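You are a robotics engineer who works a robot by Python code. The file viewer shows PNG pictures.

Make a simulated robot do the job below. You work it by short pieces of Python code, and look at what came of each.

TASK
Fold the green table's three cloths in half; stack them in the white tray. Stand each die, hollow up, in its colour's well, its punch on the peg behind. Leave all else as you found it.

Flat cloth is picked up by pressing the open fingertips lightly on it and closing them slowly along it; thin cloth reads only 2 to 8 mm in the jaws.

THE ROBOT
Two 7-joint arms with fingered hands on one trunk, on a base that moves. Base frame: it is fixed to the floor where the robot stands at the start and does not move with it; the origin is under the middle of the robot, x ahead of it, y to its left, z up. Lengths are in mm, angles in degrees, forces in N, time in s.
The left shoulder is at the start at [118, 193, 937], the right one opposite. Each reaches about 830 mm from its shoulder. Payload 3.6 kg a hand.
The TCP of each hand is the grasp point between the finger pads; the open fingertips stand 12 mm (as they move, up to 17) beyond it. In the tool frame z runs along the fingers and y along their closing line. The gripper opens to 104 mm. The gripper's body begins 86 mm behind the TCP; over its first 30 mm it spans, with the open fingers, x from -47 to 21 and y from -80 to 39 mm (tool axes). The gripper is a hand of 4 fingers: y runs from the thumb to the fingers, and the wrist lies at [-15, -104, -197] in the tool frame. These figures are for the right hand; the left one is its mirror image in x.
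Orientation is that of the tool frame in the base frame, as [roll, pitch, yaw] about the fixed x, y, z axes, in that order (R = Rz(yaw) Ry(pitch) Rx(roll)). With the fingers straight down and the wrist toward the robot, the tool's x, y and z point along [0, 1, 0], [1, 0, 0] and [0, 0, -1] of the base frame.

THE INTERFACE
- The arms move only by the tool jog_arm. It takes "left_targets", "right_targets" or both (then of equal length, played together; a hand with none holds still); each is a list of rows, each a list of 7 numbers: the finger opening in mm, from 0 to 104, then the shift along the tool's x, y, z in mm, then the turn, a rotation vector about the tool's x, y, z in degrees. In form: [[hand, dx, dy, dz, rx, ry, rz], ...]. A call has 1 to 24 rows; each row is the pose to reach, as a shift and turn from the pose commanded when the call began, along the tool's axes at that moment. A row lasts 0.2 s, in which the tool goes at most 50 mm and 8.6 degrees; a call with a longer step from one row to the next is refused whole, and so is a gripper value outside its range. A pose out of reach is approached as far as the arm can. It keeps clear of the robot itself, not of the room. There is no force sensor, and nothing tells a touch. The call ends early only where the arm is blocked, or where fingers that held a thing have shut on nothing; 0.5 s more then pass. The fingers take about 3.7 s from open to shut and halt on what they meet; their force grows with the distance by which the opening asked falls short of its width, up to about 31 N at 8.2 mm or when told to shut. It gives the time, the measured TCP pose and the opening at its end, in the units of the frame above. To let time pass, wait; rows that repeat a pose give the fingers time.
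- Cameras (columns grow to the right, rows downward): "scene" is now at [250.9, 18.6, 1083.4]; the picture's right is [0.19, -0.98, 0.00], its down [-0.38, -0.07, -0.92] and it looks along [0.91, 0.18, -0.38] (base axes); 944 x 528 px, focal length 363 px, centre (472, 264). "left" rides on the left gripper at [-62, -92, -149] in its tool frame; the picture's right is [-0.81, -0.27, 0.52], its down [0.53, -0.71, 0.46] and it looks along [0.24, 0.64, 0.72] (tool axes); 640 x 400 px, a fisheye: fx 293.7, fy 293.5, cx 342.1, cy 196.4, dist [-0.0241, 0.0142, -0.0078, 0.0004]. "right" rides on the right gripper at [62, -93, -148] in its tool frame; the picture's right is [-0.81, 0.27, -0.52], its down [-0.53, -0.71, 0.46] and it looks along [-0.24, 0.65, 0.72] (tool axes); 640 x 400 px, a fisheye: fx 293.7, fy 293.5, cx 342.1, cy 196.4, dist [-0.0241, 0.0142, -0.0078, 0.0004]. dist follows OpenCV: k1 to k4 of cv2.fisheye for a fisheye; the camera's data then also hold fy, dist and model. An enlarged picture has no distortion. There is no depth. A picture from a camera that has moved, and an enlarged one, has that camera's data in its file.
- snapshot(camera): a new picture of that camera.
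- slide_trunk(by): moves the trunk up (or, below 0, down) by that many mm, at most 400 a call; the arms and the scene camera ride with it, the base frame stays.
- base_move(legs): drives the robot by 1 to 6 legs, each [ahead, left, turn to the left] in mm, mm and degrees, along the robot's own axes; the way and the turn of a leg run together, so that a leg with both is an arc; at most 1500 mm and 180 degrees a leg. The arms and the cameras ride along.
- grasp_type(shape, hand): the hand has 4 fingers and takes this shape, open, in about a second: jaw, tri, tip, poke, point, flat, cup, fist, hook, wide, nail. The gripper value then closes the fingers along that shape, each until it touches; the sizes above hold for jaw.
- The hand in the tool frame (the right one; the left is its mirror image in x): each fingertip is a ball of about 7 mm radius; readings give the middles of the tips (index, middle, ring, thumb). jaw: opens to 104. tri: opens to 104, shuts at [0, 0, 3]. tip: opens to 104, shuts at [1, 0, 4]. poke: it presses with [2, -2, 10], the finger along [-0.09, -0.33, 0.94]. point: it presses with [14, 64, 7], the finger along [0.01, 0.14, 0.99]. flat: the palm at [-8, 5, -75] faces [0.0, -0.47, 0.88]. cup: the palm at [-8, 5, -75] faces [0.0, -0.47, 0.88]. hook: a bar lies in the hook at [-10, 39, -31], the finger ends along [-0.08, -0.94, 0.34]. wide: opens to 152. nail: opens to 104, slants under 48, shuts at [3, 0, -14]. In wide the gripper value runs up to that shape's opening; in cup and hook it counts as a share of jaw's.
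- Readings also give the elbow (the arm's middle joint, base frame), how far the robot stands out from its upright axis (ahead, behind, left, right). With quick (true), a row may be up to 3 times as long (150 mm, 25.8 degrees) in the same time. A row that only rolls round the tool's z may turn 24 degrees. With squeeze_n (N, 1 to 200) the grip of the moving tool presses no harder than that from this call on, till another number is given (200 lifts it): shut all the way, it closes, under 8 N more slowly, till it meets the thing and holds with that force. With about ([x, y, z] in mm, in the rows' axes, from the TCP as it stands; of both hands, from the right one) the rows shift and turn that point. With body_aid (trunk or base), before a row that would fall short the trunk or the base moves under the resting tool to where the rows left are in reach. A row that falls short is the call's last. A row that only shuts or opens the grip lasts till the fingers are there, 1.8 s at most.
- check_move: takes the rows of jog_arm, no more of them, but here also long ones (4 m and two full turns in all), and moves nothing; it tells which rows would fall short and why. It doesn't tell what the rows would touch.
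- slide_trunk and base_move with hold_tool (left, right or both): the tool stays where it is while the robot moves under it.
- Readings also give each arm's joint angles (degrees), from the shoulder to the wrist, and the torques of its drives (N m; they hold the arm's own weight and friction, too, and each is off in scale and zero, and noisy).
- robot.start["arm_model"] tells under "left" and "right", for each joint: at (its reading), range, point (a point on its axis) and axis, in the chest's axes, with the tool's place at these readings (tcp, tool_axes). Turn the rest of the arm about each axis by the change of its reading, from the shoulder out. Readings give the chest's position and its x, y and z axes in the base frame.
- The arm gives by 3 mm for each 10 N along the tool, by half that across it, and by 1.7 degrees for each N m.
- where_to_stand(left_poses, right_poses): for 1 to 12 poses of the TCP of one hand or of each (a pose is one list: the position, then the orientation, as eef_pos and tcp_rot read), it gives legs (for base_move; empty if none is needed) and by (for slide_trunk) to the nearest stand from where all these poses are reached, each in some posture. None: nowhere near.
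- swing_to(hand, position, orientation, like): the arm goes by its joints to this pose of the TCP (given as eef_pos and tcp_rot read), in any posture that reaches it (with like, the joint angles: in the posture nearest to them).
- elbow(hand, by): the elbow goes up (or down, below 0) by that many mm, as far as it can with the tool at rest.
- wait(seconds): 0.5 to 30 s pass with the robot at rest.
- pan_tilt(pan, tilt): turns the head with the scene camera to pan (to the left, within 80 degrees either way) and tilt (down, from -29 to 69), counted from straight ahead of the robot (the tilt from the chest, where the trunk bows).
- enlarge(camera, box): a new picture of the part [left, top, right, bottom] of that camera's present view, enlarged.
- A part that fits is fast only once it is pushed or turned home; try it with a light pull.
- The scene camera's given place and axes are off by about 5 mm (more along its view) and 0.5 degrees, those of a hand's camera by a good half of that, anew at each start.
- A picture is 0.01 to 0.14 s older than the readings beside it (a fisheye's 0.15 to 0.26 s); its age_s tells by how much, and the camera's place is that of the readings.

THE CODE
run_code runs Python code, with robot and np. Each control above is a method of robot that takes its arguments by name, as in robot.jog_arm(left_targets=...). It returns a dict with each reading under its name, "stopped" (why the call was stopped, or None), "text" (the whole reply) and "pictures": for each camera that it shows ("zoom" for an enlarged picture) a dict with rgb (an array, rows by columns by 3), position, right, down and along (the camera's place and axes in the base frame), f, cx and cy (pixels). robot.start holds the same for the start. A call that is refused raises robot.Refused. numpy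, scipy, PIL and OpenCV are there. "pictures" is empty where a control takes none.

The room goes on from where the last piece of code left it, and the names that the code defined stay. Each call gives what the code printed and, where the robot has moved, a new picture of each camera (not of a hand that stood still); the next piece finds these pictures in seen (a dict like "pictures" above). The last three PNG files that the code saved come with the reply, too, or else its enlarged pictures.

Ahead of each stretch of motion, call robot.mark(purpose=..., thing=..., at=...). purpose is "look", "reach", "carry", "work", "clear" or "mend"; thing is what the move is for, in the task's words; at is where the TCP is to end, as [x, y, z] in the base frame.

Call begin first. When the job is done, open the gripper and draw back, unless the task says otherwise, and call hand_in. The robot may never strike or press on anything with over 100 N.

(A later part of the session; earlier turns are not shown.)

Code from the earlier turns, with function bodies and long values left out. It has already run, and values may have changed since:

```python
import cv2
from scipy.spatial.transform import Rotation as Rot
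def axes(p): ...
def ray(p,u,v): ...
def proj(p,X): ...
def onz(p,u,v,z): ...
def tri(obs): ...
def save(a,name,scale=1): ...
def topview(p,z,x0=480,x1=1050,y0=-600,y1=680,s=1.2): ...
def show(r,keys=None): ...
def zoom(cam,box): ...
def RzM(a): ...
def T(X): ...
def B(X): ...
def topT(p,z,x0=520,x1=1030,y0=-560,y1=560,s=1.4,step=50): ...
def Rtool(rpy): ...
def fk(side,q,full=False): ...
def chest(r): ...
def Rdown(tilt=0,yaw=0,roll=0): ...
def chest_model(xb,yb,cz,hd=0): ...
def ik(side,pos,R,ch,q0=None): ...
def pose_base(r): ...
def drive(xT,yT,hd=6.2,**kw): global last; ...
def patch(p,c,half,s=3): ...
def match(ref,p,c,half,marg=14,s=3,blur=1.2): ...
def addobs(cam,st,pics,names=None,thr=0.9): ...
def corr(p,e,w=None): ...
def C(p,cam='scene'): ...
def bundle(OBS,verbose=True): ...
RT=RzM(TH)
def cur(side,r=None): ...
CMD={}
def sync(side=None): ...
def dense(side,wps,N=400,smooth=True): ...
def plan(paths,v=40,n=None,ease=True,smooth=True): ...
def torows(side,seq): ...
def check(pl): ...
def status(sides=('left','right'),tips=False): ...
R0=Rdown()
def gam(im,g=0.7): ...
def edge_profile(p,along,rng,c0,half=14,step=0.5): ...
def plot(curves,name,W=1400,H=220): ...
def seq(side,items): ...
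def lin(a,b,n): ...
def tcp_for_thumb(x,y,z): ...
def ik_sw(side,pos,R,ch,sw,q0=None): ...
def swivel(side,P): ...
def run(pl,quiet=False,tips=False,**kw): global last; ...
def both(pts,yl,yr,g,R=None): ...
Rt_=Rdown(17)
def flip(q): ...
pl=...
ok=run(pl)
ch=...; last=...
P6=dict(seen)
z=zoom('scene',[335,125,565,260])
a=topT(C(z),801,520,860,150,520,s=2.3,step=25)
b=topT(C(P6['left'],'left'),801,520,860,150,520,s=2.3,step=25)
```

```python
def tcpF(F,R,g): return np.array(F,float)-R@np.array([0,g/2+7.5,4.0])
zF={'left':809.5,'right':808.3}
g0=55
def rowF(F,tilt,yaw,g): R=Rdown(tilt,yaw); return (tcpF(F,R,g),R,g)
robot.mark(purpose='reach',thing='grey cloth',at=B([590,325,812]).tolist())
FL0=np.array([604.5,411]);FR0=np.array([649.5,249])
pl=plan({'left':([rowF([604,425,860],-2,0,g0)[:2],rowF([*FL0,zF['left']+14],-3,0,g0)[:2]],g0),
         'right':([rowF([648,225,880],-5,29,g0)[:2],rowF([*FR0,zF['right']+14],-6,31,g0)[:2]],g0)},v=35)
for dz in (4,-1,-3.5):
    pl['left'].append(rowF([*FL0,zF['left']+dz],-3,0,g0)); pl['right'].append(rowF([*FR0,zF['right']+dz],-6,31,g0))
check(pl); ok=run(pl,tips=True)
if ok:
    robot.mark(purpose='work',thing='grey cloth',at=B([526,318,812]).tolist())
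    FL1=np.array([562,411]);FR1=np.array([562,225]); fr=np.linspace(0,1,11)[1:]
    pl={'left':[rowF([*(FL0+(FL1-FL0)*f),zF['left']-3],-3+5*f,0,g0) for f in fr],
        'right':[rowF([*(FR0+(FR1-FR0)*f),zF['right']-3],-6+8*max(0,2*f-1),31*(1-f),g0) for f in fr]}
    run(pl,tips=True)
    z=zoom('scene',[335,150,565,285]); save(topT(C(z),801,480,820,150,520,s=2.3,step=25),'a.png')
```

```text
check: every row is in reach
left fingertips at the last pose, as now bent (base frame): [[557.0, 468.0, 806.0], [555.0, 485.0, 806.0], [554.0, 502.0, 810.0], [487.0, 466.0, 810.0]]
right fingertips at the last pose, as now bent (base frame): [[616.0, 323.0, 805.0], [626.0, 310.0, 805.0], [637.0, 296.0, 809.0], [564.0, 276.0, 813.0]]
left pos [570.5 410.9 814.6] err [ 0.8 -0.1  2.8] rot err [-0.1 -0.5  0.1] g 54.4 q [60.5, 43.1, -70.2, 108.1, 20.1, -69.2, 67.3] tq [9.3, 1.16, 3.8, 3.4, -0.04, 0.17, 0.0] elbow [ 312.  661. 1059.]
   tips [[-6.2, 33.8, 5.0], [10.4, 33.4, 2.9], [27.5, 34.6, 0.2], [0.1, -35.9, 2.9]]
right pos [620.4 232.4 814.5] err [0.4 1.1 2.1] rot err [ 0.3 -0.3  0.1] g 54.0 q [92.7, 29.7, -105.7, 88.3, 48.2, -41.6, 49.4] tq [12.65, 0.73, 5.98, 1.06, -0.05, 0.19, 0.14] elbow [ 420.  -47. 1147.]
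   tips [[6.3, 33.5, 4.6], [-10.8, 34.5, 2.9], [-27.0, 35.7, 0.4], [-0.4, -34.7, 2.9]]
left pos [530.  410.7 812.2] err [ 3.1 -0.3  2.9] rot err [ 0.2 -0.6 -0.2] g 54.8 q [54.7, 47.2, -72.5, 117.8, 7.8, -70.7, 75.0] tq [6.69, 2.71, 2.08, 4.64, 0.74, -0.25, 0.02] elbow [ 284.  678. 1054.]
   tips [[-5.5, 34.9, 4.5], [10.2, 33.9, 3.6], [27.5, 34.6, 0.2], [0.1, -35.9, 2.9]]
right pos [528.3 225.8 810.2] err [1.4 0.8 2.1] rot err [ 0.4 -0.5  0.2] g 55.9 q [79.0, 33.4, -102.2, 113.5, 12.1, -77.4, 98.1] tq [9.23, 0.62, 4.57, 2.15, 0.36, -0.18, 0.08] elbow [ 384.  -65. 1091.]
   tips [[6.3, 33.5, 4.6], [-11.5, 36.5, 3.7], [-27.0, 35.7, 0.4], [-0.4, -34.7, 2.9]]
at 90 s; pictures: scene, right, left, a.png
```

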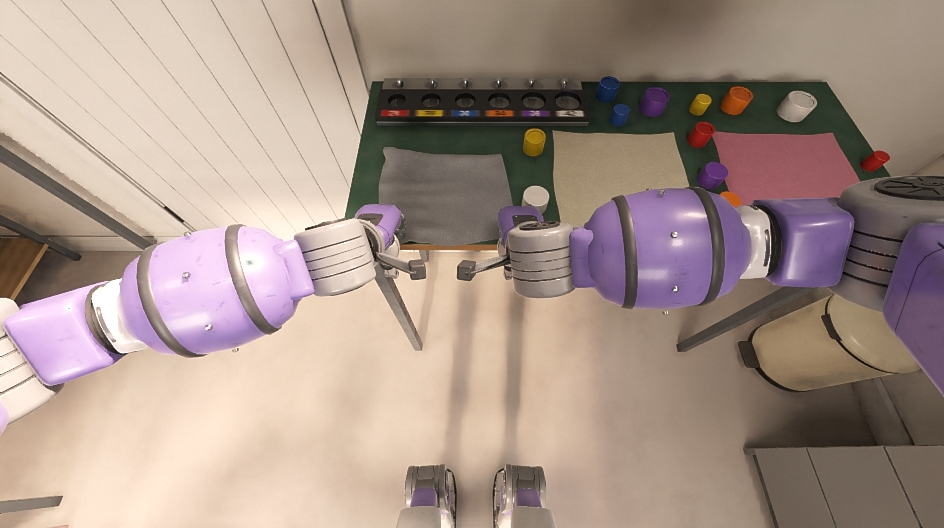

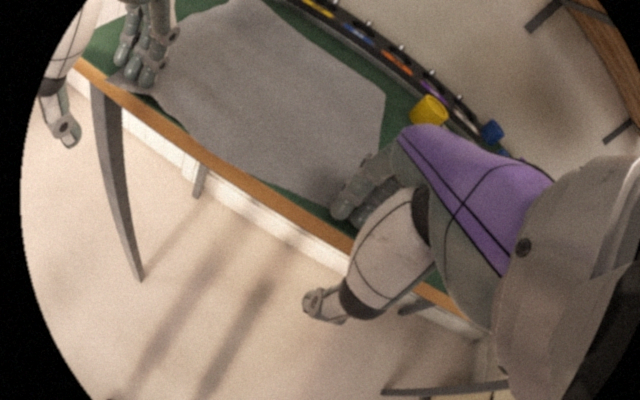

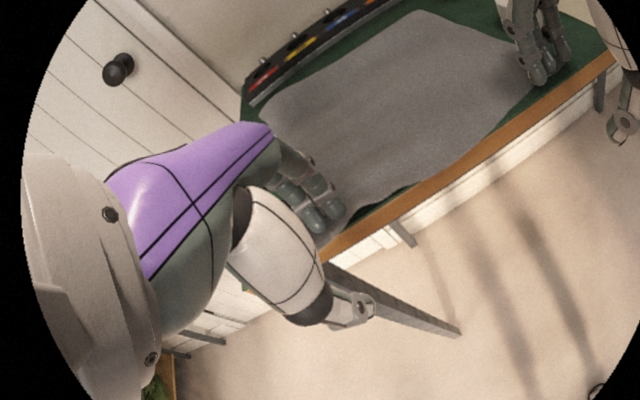

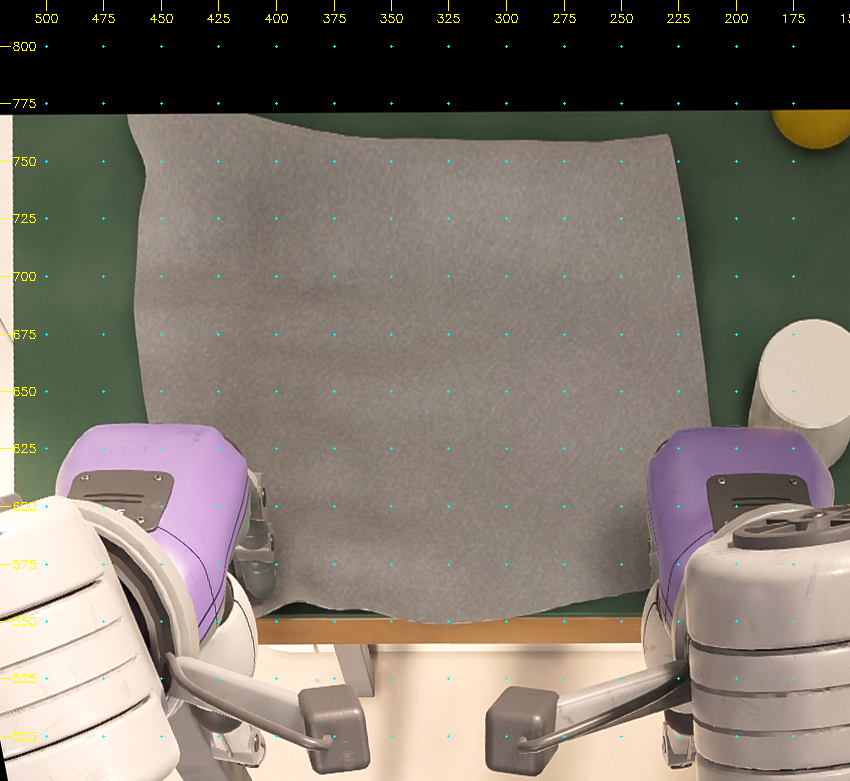

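```python
zl2=zoom('left',[470,20,640,170]); zr=zoom('right',[30,10,190,160]); a=np.hstack([gam(zr['rgb']),gam(zl2['rgb'])])
FL0=np.array([592,414]);FR0=np.array([604,228]); FL1=np.array([558,414]);FR1=np.array([558,228])
pl={'left':[],'right':[]}
for s_,F0,Fp in(('left',FL0,[562,411]),('right',FR0,[562,225])):
    Fp=np.array(Fp,float)
    pl[s_]+=[rowF([*Fp,zF[s_]+9],2,0,g0),rowF([*(0.35*Fp+0.65*F0),zF[s_]+13],0,0,g0),rowF([*F0,zF[s_]+7],-2,0,g0),rowF([*F0,zF[s_]-1],-3,0,g0),rowF([*F0,zF[s_]-3],-3,0,g0)]
fr=np.linspace(0,1,9)[1:]
for s_,F0,F1 in(('left',FL0,FL1),('right',FR0,FR1)):
    pl[s_]+=[rowF([*(F0+(F1-F0)*f),zF[s_]-2.5],-3+8*f*f,0,g0) for f in fr]
run(pl,tips=True)
z=zoom('scene',[335,150,565,285]); save(topT(C(z),801,480,820,150,520,s=2.3,step=25),'a.png')
zl2=zoom('left',[470,20,640,170]); zr=zoom('right',[30,10,190,160]); save(np.vstack([a,np.hstack([gam(zr['rgb']),gam(zl2['rgb'])])]),'b.png')
```

```text
left pos [525.1 413.3 810.3] err [ 2.3 -0.7  2.4] rot err [-0.  -0.4 -0.3] g 54.6 q [52.4, 48.4, -72.7, 119.1, 2.5, -69.4, 77.3] tq [6.37, 2.96, 2.03, 4.77, 0.53, -0.03, 0.03] elbow [ 274.  682. 1052.]
   tips [[-5.5, 34.9, 4.5], [10.2, 33.9, 3.6], [27.5, 34.6, 0.2], [0.1, -35.9, 2.9]]
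right pos [524.4 229.  808.8] err [1.6 1.  2.1] rot err [ 0.1 -0.5  0.2] g 55.4 q [77.8, 32.7, -103.5, 114.3, 7.3, -79.5, 100.3] tq [9.09, 0.77, 4.28, 2.34, 0.33, -0.19, 0.06] elbow [ 382.  -62. 1085.]
   tips [[5.8, 35.3, 3.6], [-11.7, 35.0, 4.4], [-27.0, 35.7, 0.4], [-0.4, -34.7, 2.9]]
at 94 s; pictures: scene, right, left, a.png, b.png
```

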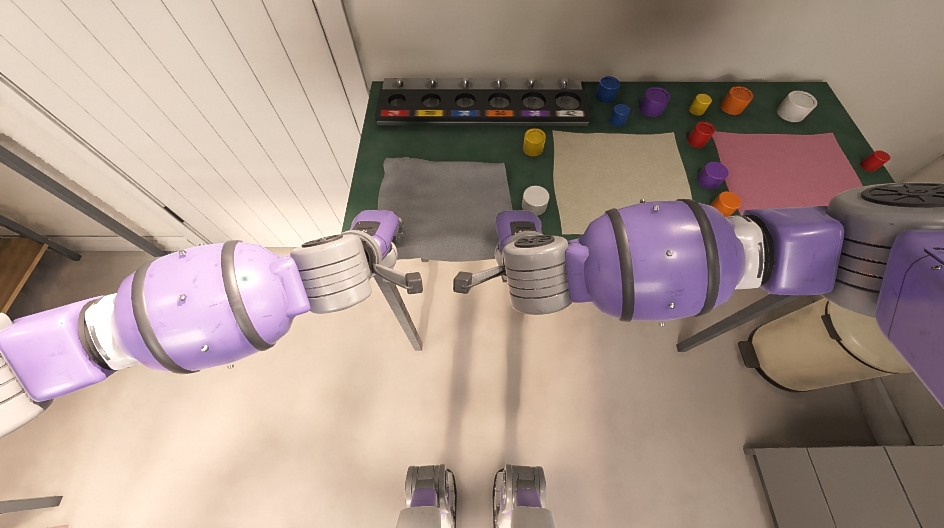

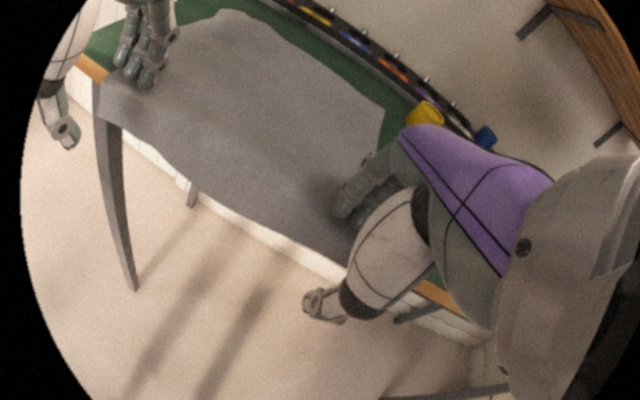

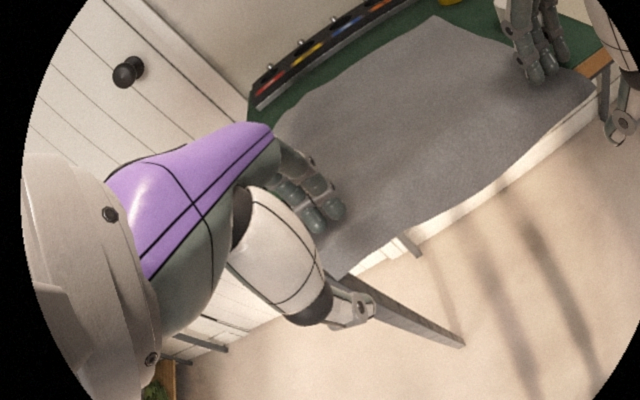

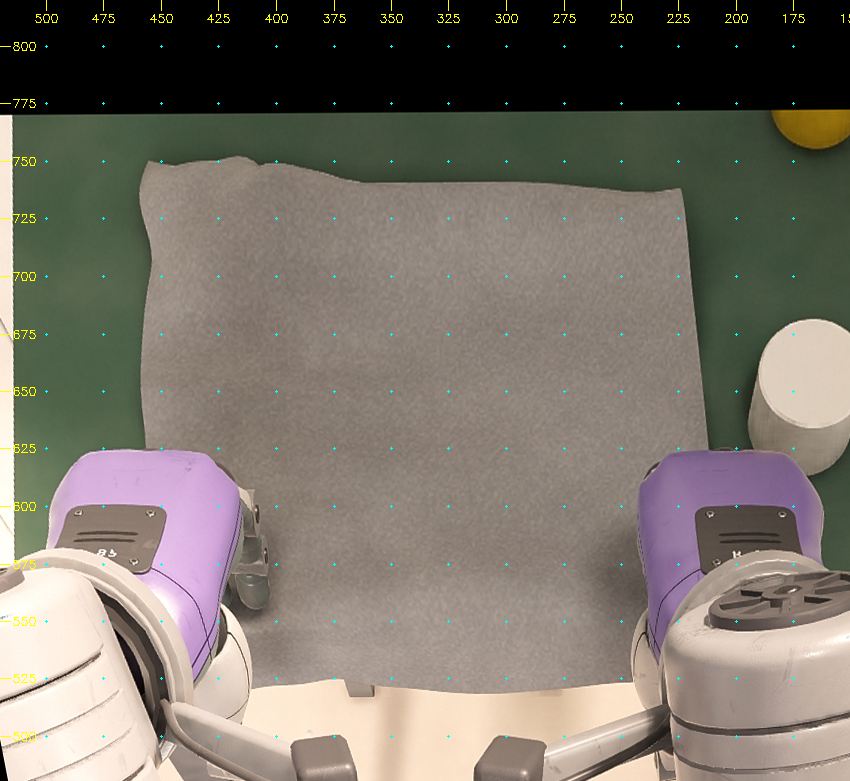

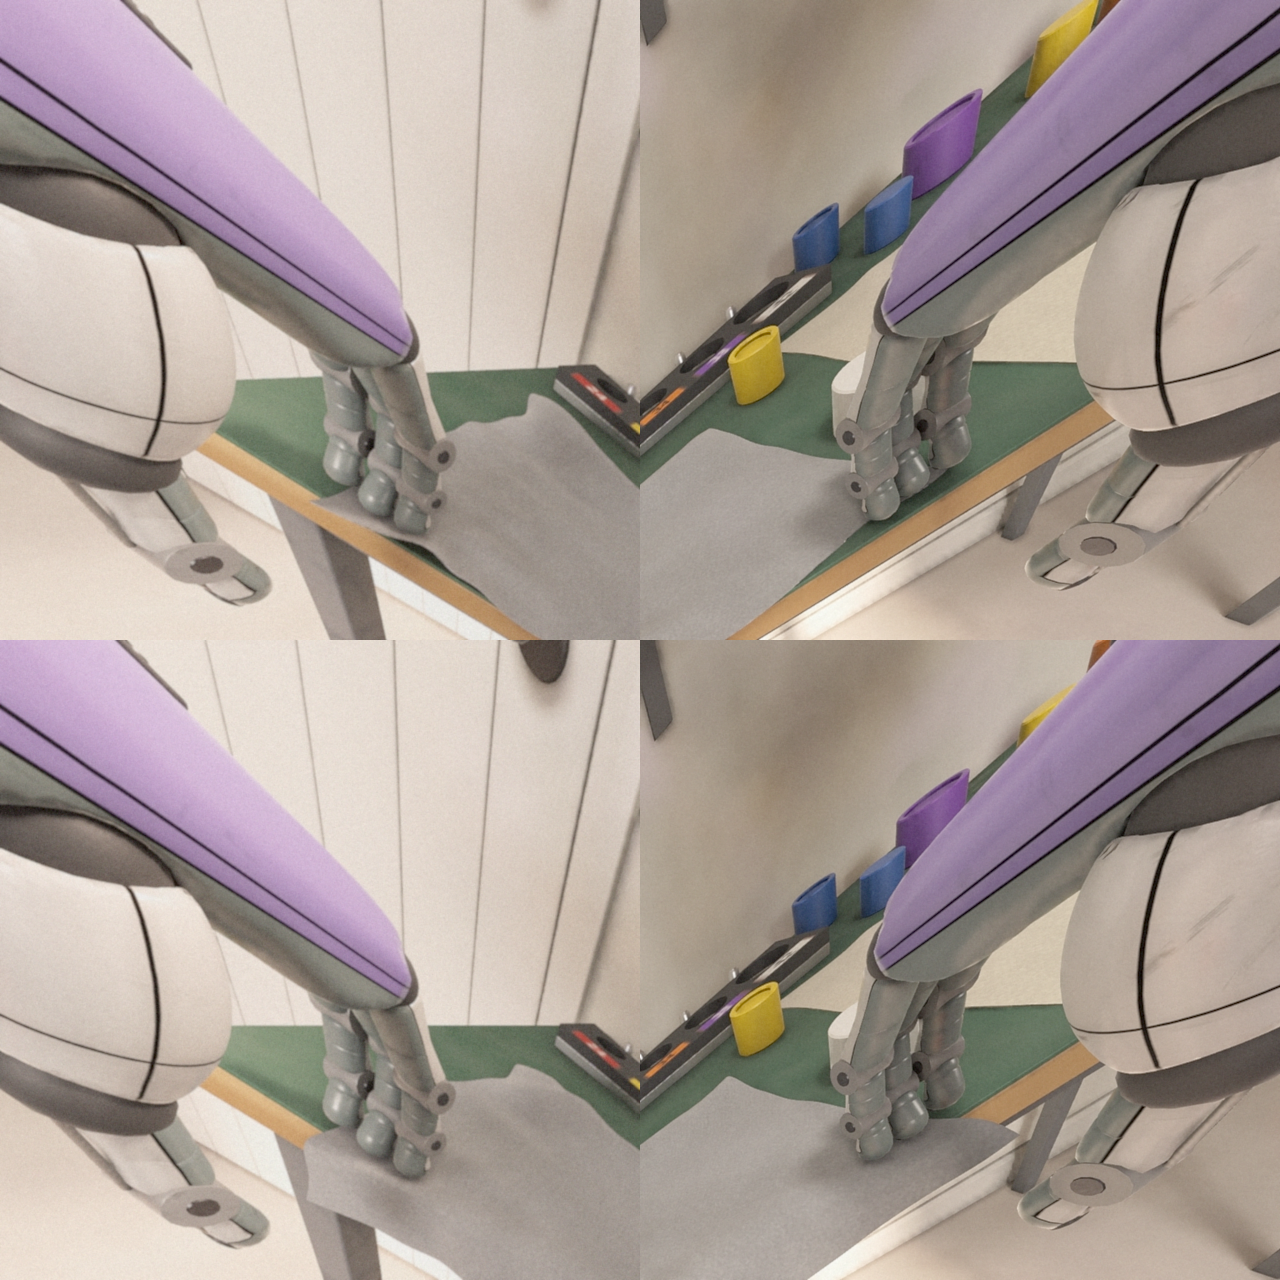

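```python
P7=dict(seen)
ims=[]
for zz_ in (800,790,780):
    row=[gam(topT(p,zz_,490,580,170,470,s=2.0,step=25)) for p in (C(z),C(P7['left'],'left'),C(P7['right'],'right'))]
    ims.append(np.hstack(row))
save(np.vstack(ims),'a.png')
```

```text
at 94 s; pictures: a.png
```

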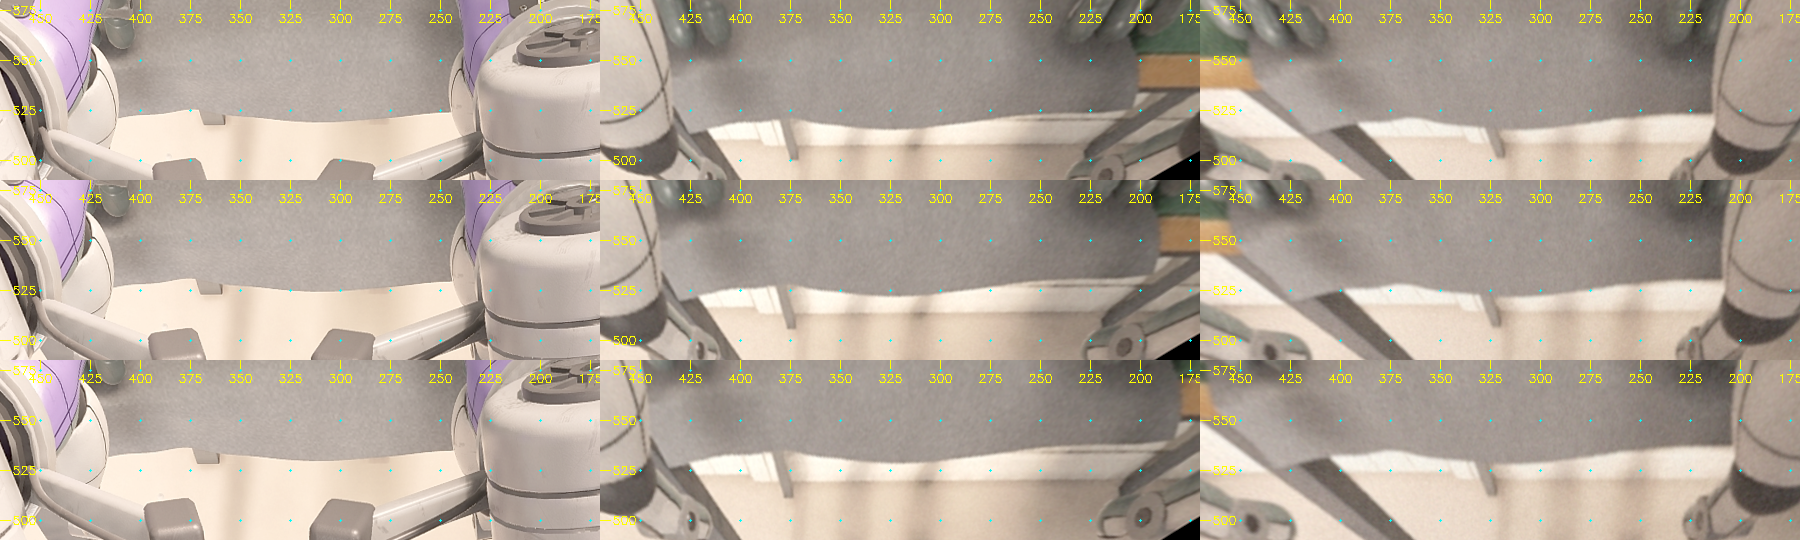

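```python
fr=np.linspace(0,1,6)[1:]
pl={'left':[rowF([558+19*f,414,zF['left']-2.5],5+20*f,0,g0) for f in fr],'right':[rowF([558+14*f,228,zF['right']-2.5],5+20*f,0,g0) for f in fr]}
r=check(pl)
run(pl,tips=True)
z=zoom('scene',[335,150,565,285]); P7=dict(seen); P7['left']=robot.snapshot(camera='left')['pictures']['left']; P7['right']=robot.snapshot(camera='right')['pictures']['right']
ims=[]
for zz_ in (800,790):
    ims.append(np.hstack([gam(topT(p,zz_,490,580,170,470,s=2.0,step=25)) for p in (C(z),C(P7['left'],'left'),C(P7['right'],'right'))]))
save(np.vstack(ims),'a.png')
zl2=zoom('left',[470,20,640,170]); zr=zoom('right',[30,10,190,160]); save(np.hstack([gam(zr['rgb']),gam(zl2['rgb'])]),'b.png')
```

```text
check: every row is in reach
left fingertips at the last pose, as now bent (base frame): [[530.0, 468.0, 807.0], [527.0, 485.0, 807.0], [525.0, 502.0, 810.0], [465.0, 467.0, 778.0]]
right fingertips at the last pose, as now bent (base frame): [[544.0, 295.0, 806.0], [546.0, 278.0, 806.0], [546.0, 261.0, 809.0], [481.0, 282.0, 777.0]]
left pos [543.5 413.4 796.7] err [-0.1 -0.6  0.9] rot err [-0.1 -0.2  0.2] g 57.1 q [42.1, 46.0, -73.1, 113.0, -31.6, -63.0, 92.2] tq [8.31, 2.48, 4.08, 4.73, -0.5, -0.06, 0.08] elbow [ 241.  673. 1024.]
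   tips [[-6.2, 33.7, 3.2], [11.0, 39.7, 4.4], [27.5, 34.6, 0.2], [0.1, -35.9, 2.9]]
right pos [537.8 228.4 796.3] err [-0.8  0.4  1.7] rot err [ 0.1 -0.3 -0.1] g 55.0 q [70.9, 30.1, -109.7, 108.9, -21.2, -84.9, 110.7] tq [9.41, 0.7, 4.98, 1.85, -0.37, -0.12, 0.17] elbow [ 364.  -50. 1052.]
   tips [[5.8, 35.3, 3.6], [-11.7, 35.0, 4.4], [-27.0, 35.7, 0.4], [-0.4, -34.7, 2.9]]
at 96 s; pictures: scene, right, left, a.png, b.png
```

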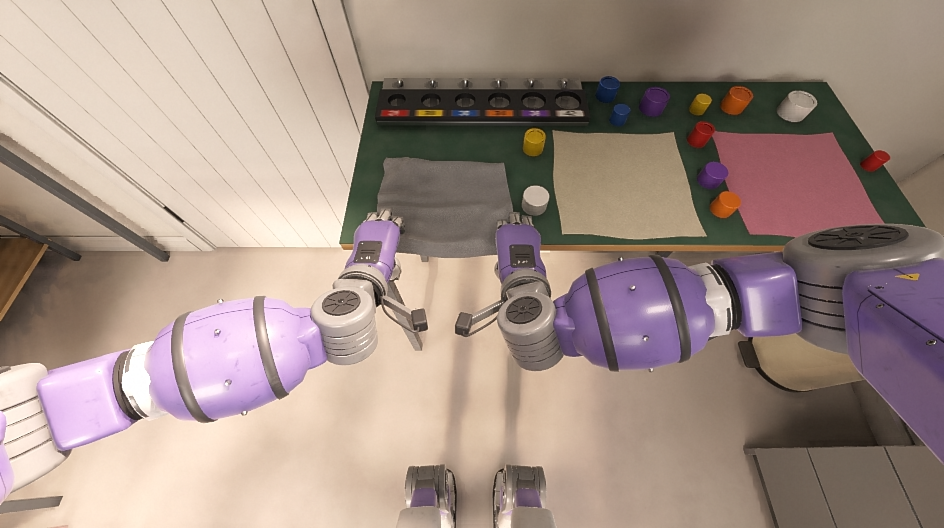

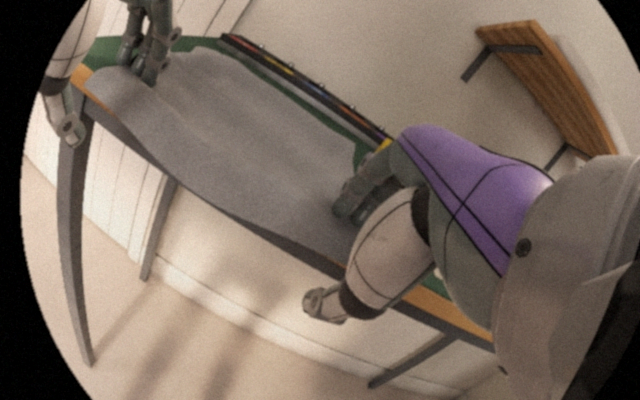

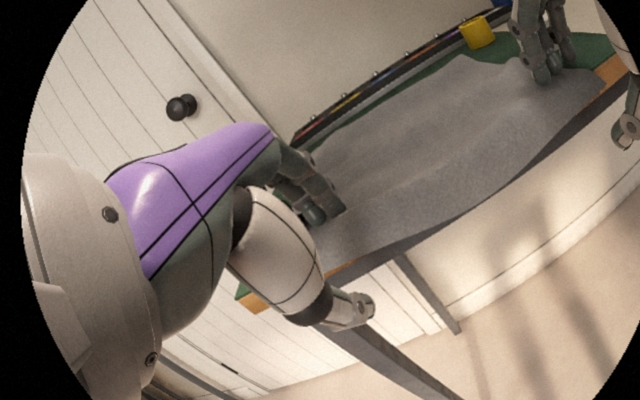

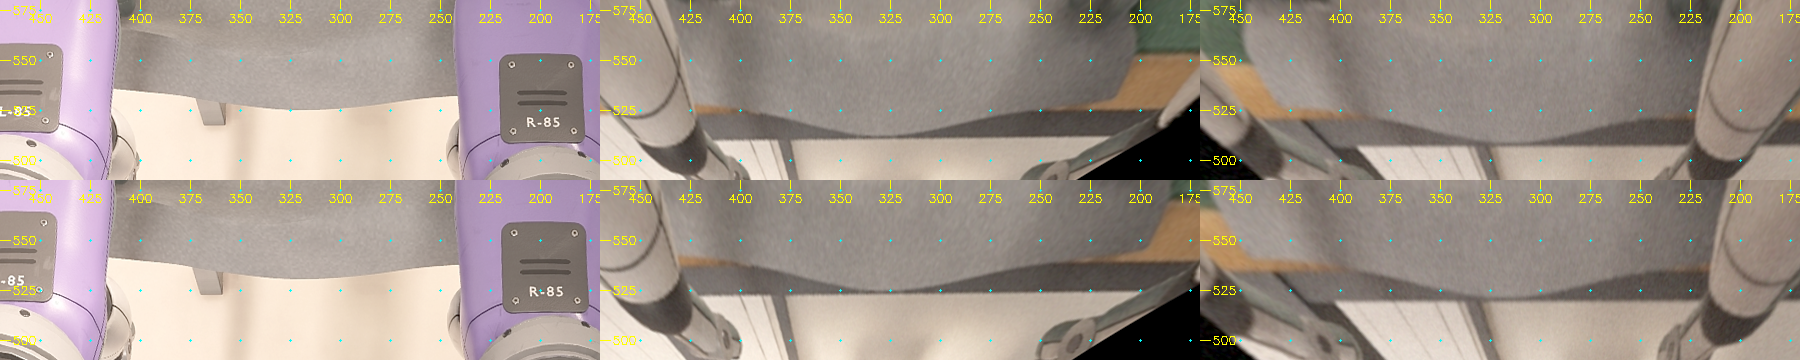

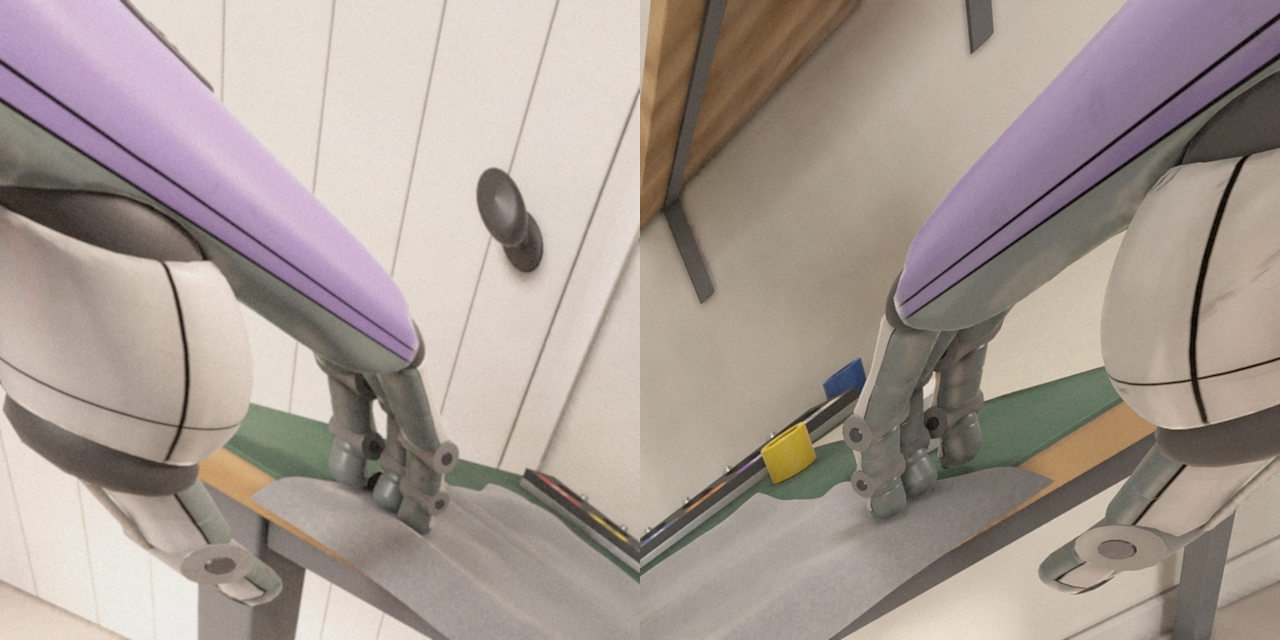

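```python
def rowT(Tb,tilt,g,yaw=0):
    R=Rdown(tilt,yaw); return (np.array(Tb,float)-R@np.array([0,-(g/2+7.5),3.0]),R,g)
yy={'left':414,'right':228}; dzs={'left':0,'right':-1.2}
robot.mark(purpose='reach',thing='grey cloth',at=B([560,321,803]).tolist())
steps=[(514,775,29,62),(524,771,32,66),(537,771,32,66),(544,772,32,66),(544,776,31,60),(544,780,30,54),(544,784,28,48),(544,788,26,42),(544,792,23,36),(544,796,20,31),(544,799,17,26)]
pl={s_:[rowT([x,yy[s_],z_+dzs[s_]],t,g) for x,z_,t,g in steps] for s_ in yy}
for (x,z_,t,g),q in zip(steps,pl['left']): print(q[0]+q[1]@[0,g/2+7.5,4],end=' ')
r=check(pl)
if 'every row' in r['text']:
    run(pl,tips=True)
    zl2=zoom('left',[490,30,640,170]); zr=zoom('right',[30,20,180,160]); zl=zoom('left',[280,170,430,330]); zr2=zoom('right',[260,170,410,330])
    save(np.vstack([np.hstack([gam(zr['rgb']),gam(zl2['rgb'])]),np.hstack([gam(zl['rgb']),gam(zr2['rgb'])])]),'b.png')
```

```text
[581.83 414.   811.46] [593.22 414.   813.08] [606.22 414.   813.08] [613.22 414.   814.08] [608.8  414.   813.77] [604.26 414.   813.63] [600.1  414.   812.69] [595.67 414.   812.09] [591.34 414.   811.01] [587.57 414.   810.79] [583.5  414.   810.03] check: every row is in reach
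left fingertips at the last pose, as now bent (base frame): [[551.0, 470.0, 814.0], [553.0, 487.0, 814.0], [546.0, 504.0, 818.0], [482.0, 469.0, 794.0]]
right fingertips at the last pose, as now bent (base frame): [[569.0, 298.0, 813.0], [574.0, 281.0, 813.0], [572.0, 264.0, 817.0], [503.0, 285.0, 794.0]]
left pos [562.6 414.  807.5] err [-0.1 -0.  -0.4] rot err [-0.1  0.1 -0. ] g 32.4 q [49.9, 46.3, -73.0, 113.4, -13.3, -63.6, 83.8] tq [9.15, 2.33, 4.05, 5.37, -0.5, 0.1, 0.03] elbow [ 269.  674. 1040.]
   tips [[-6.3, 17.9, 3.5], [10.9, 22.1, 4.2], [28.6, 19.3, -0.4], [-1.1, -23.1, 2.5]]
right pos [562.7 229.  806.7] err [-0.  1.  0.] rot err [ 0.4 -0.  -0.1] g 29.4 q [75.6, 31.1, -104.9, 108.6, -6.9, -78.5, 104.8] tq [11.79, 1.08, 6.19, 2.97, -0.69, -0.23, 0.06] elbow [ 378.  -54. 1073.]
   tips [[6.2, 20.1, 4.2], [-10.7, 21.0, 3.9], [-27.4, 21.4, 0.7], [-0.6, -24.1, 2.6]]
at 99 s; pictures: scene, right, left, b.png
```

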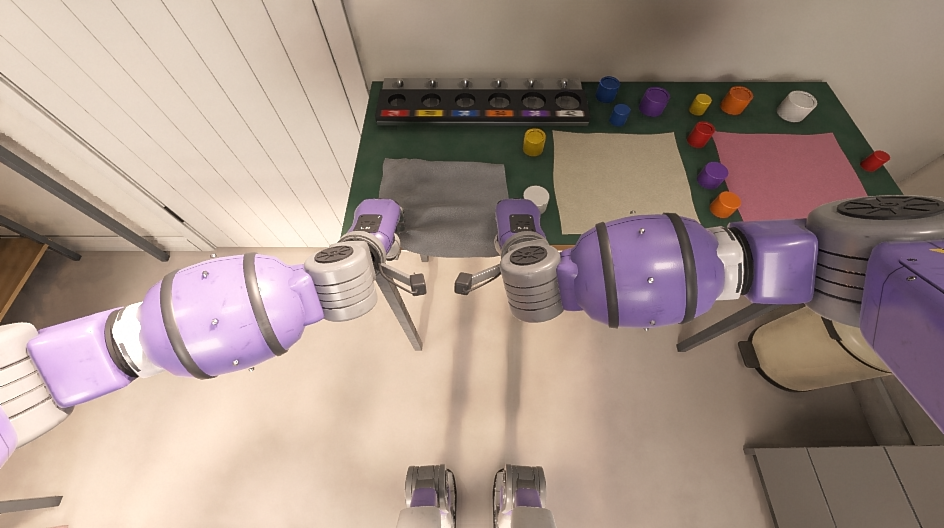

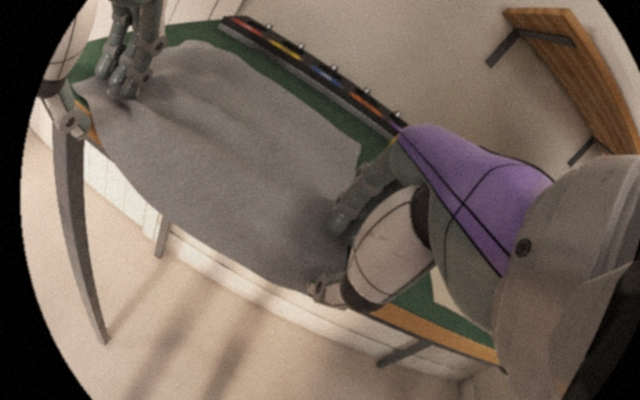

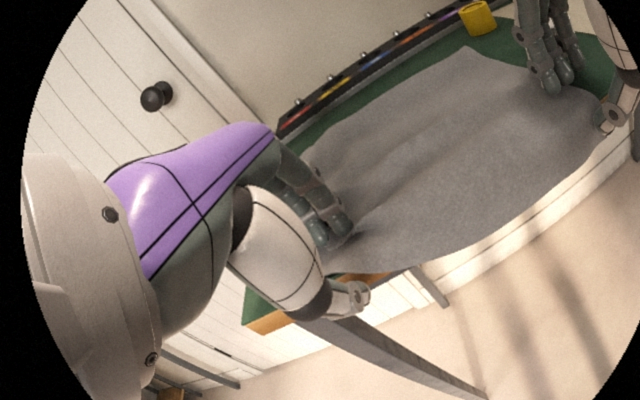

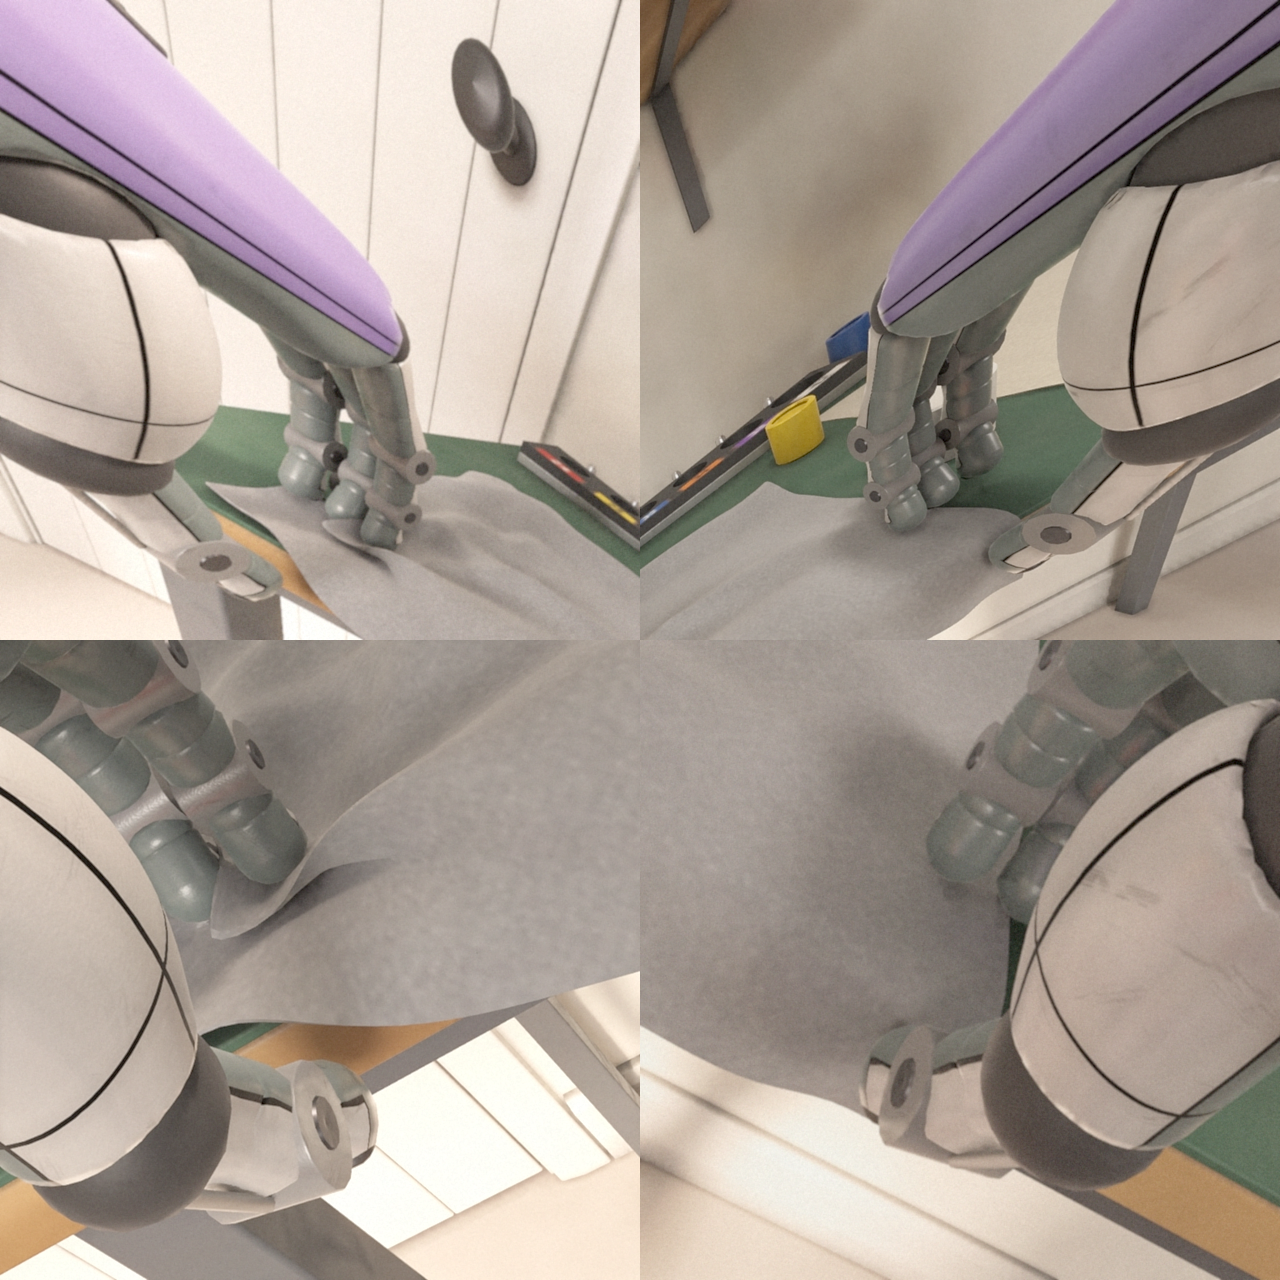

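```python
P8=dict(seen); z=zoom('scene',[380,190,520,275])
ims=[]
for zz_ in (805,797,790):
    ims.append(np.hstack([gam(topT(p,zz_,505,600,180,460,s=2.2,step=25)) for p in (C(z),C(P8['left'],'left'),C(P8['right'],'right'))]))
save(np.vstack(ims),'a.png')
za=zoom('left',[570,80,635,160]); zb_=zoom('right',[45,60,135,160])
def dots(p,cam,side):
    im=np.ascontiguousarray(gam(p['rgb'])).astype(np.uint8); q=C(p,cam); pos,R=cur(side)
    for t in last[side+'_fingertips']:
        u,v=proj(q,B(pos+R@np.array(t)))[0]; cv2.circle(im,(int(u),int(v)),3,(255,0,0),-1)
    e=proj(q,B([[552.5,y,800] for y in np.arange(150,480,5.)]))
    for u,v in e: cv2.circle(im,(int(u),int(v)),1,(0,0,255),-1)
    return im
save(np.hstack([dots(zb_,'right','left'),dots(za,'left','right')]),'b.png')
```

```text
at 101 s; pictures: a.png, b.png
```

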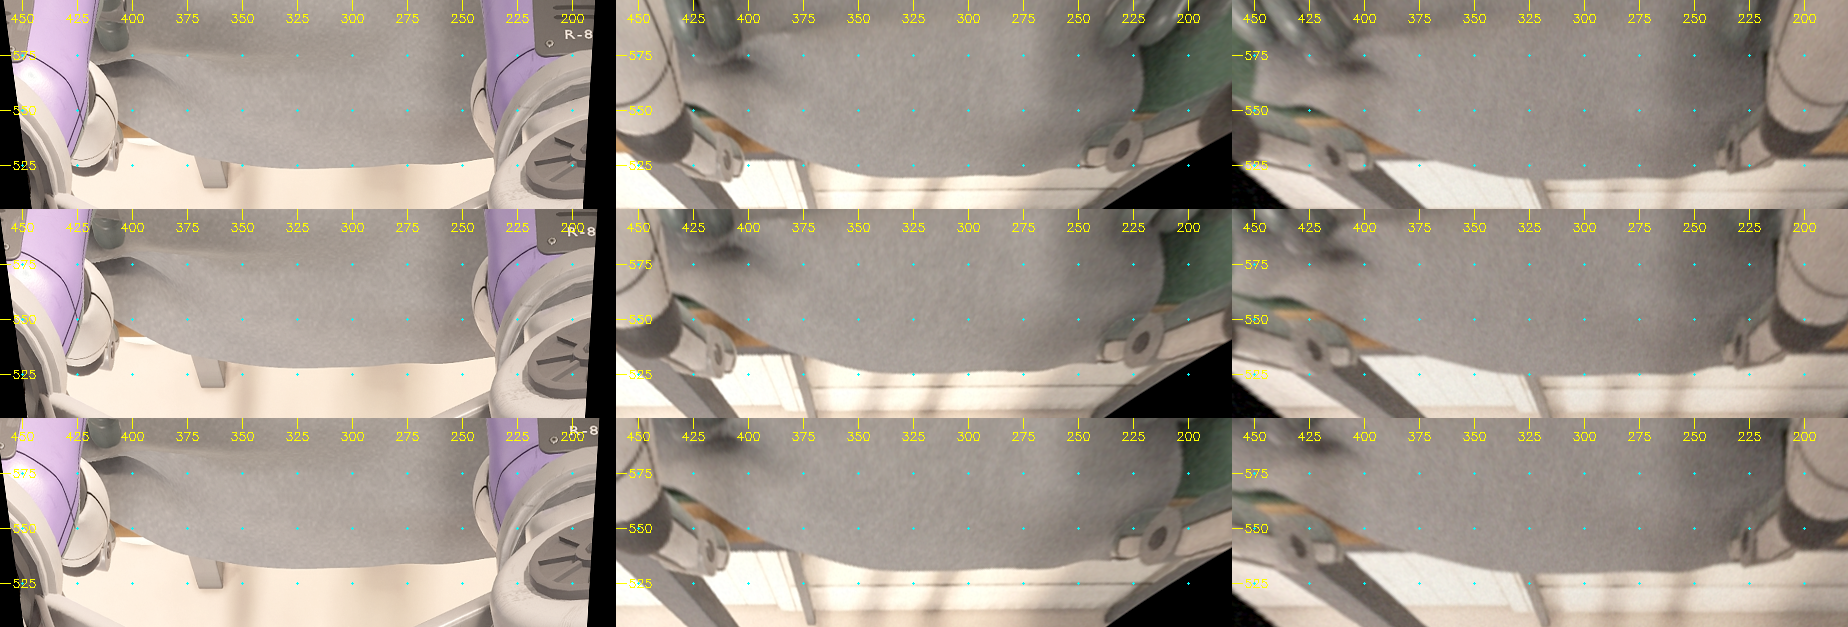

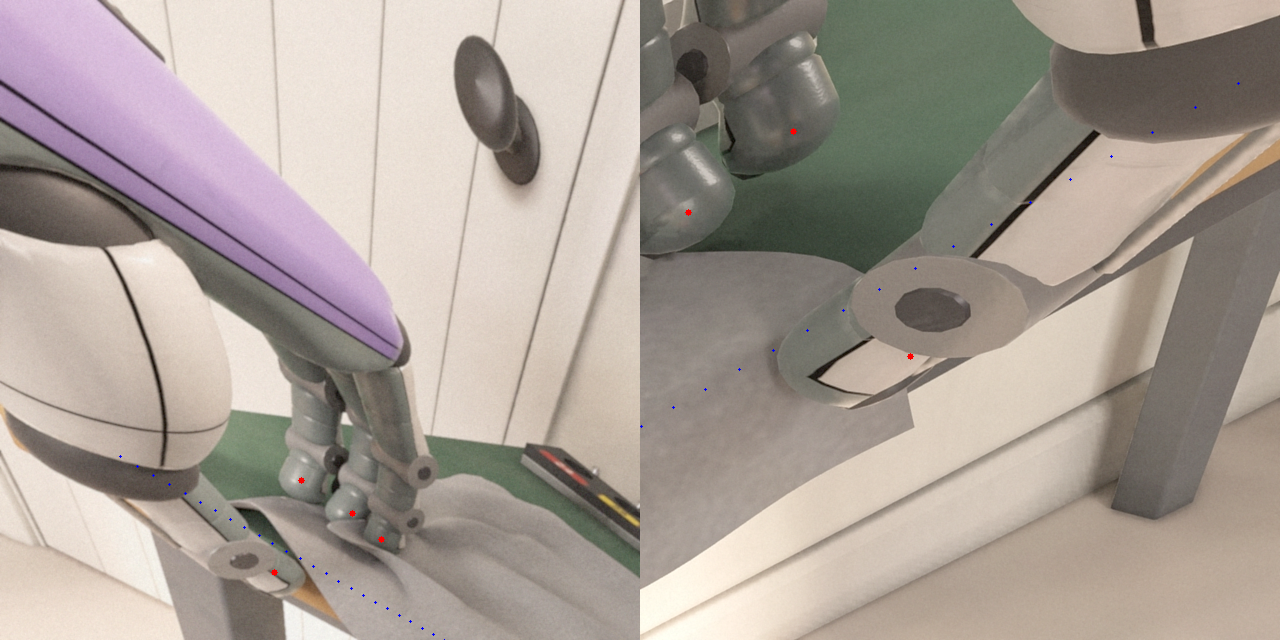

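```python
def rowFT(Fx,Fz,Tx,Tz,y,yaw=0):
    """pose from the finger-tip centre and thumb-tip centre in the x-z plane"""
    dx,dz=Fx-Tx,Fz-Tz; L=np.hypot(dx,dz); span=np.sqrt(L*L-1); t=np.degrees(np.arctan2(dz,dx)+np.arctan2(1,span))
    return rowF([Fx,y,Fz],t,yaw,max(span-15,0))
robot.mark(purpose='mend',thing='grey cloth',at=B([570,326,803]).tolist())
zr_=zF['right']; zl_=zF['left']
pl={'right':[rowFT(580,zr_+7,536,802,229),rowFT(577,zr_+7,533,802,239),rowFT(577,zr_-0.5,533,795,239),rowFT(577,zr_-2.5,533,793,239)]+
   [rowFT(x,zr_-2.5,tx,791.5,239) for x,tx in [(581,533),(585,533),(589,534),(593,536),(597,540),(597,544.5)]],
    'left':[rowFT(583.5,zl_,542,796,414),rowFT(583.5,zl_-1.5,543,793,414)]+[rowFT(583.5,zl_-2.5,544.5,791.5,414)]*8}
print([round(q[2],1) for q in pl['right']],[round(q[2],1) for q in pl['left']])
run(pl,tips=True)
def closeups(name='b.png'):
    zl2=zoom('left',[490,30,640,170]); zr=zoom('right',[30,20,180,160]); zl=zoom('left',[280,170,430,330]); zr2=zoom('right',[260,170,410,330])
    save(np.vstack([np.hstack([gam(zr['rgb']),gam(zl2['rgb'])]),np.hstack([gam(zl['rgb']),gam(zr2['rgb'])])]),name)
closeups()
```

```text
[np.float64(31.0), np.float64(31.0), np.float64(30.8), np.float64(30.8), np.float64(35.1), np.float64(38.9), np.float64(41.8), np.float64(43.8), np.float64(43.8), np.float64(39.4)] [np.float64(28.6), np.float64(28.2), np.float64(27.0), np.float64(27.0), np.float64(27.0), np.float64(27.0), np.float64(27.0), np.float64(27.0), np.float64(27.0), np.float64(27.0)]
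right pos [568.7 239.7 803.8] err [-1.1  0.7  1.8] rot err [ 0.2 -0.3  0.2] g 35.5 q [75.9, 28.9, -104.3, 106.1, -5.5, -77.8, 104.1] tq [12.09, 1.26, 6.24, 1.89, -0.74, -0.21, 0.1] elbow [ 384.  -43. 1071.]
   tips [[5.7, 25.2, 4.7], [-11.2, 26.4, 2.9], [-28.0, 22.5, 0.4], [-0.6, -24.1, 2.6]]
left pos [562.7 414.  805. ] err [ 0.1 -0.   2.5] rot err [ 0.2 -0.3  0.1] g 25.6 q [46.1, 45.7, -72.9, 112.1, -25.0, -62.5, 89.0] tq [6.99, 2.45, 2.62, 4.01, 0.18, 0.02, 0.04] elbow [ 257.  671. 1030.]
   tips [[-5.8, 21.3, 4.4], [10.8, 21.0, 3.9], [28.3, 21.7, -0.6], [-0.5, -20.6, 3.9]]
at 103 s; pictures: scene, right, left, b.png
```

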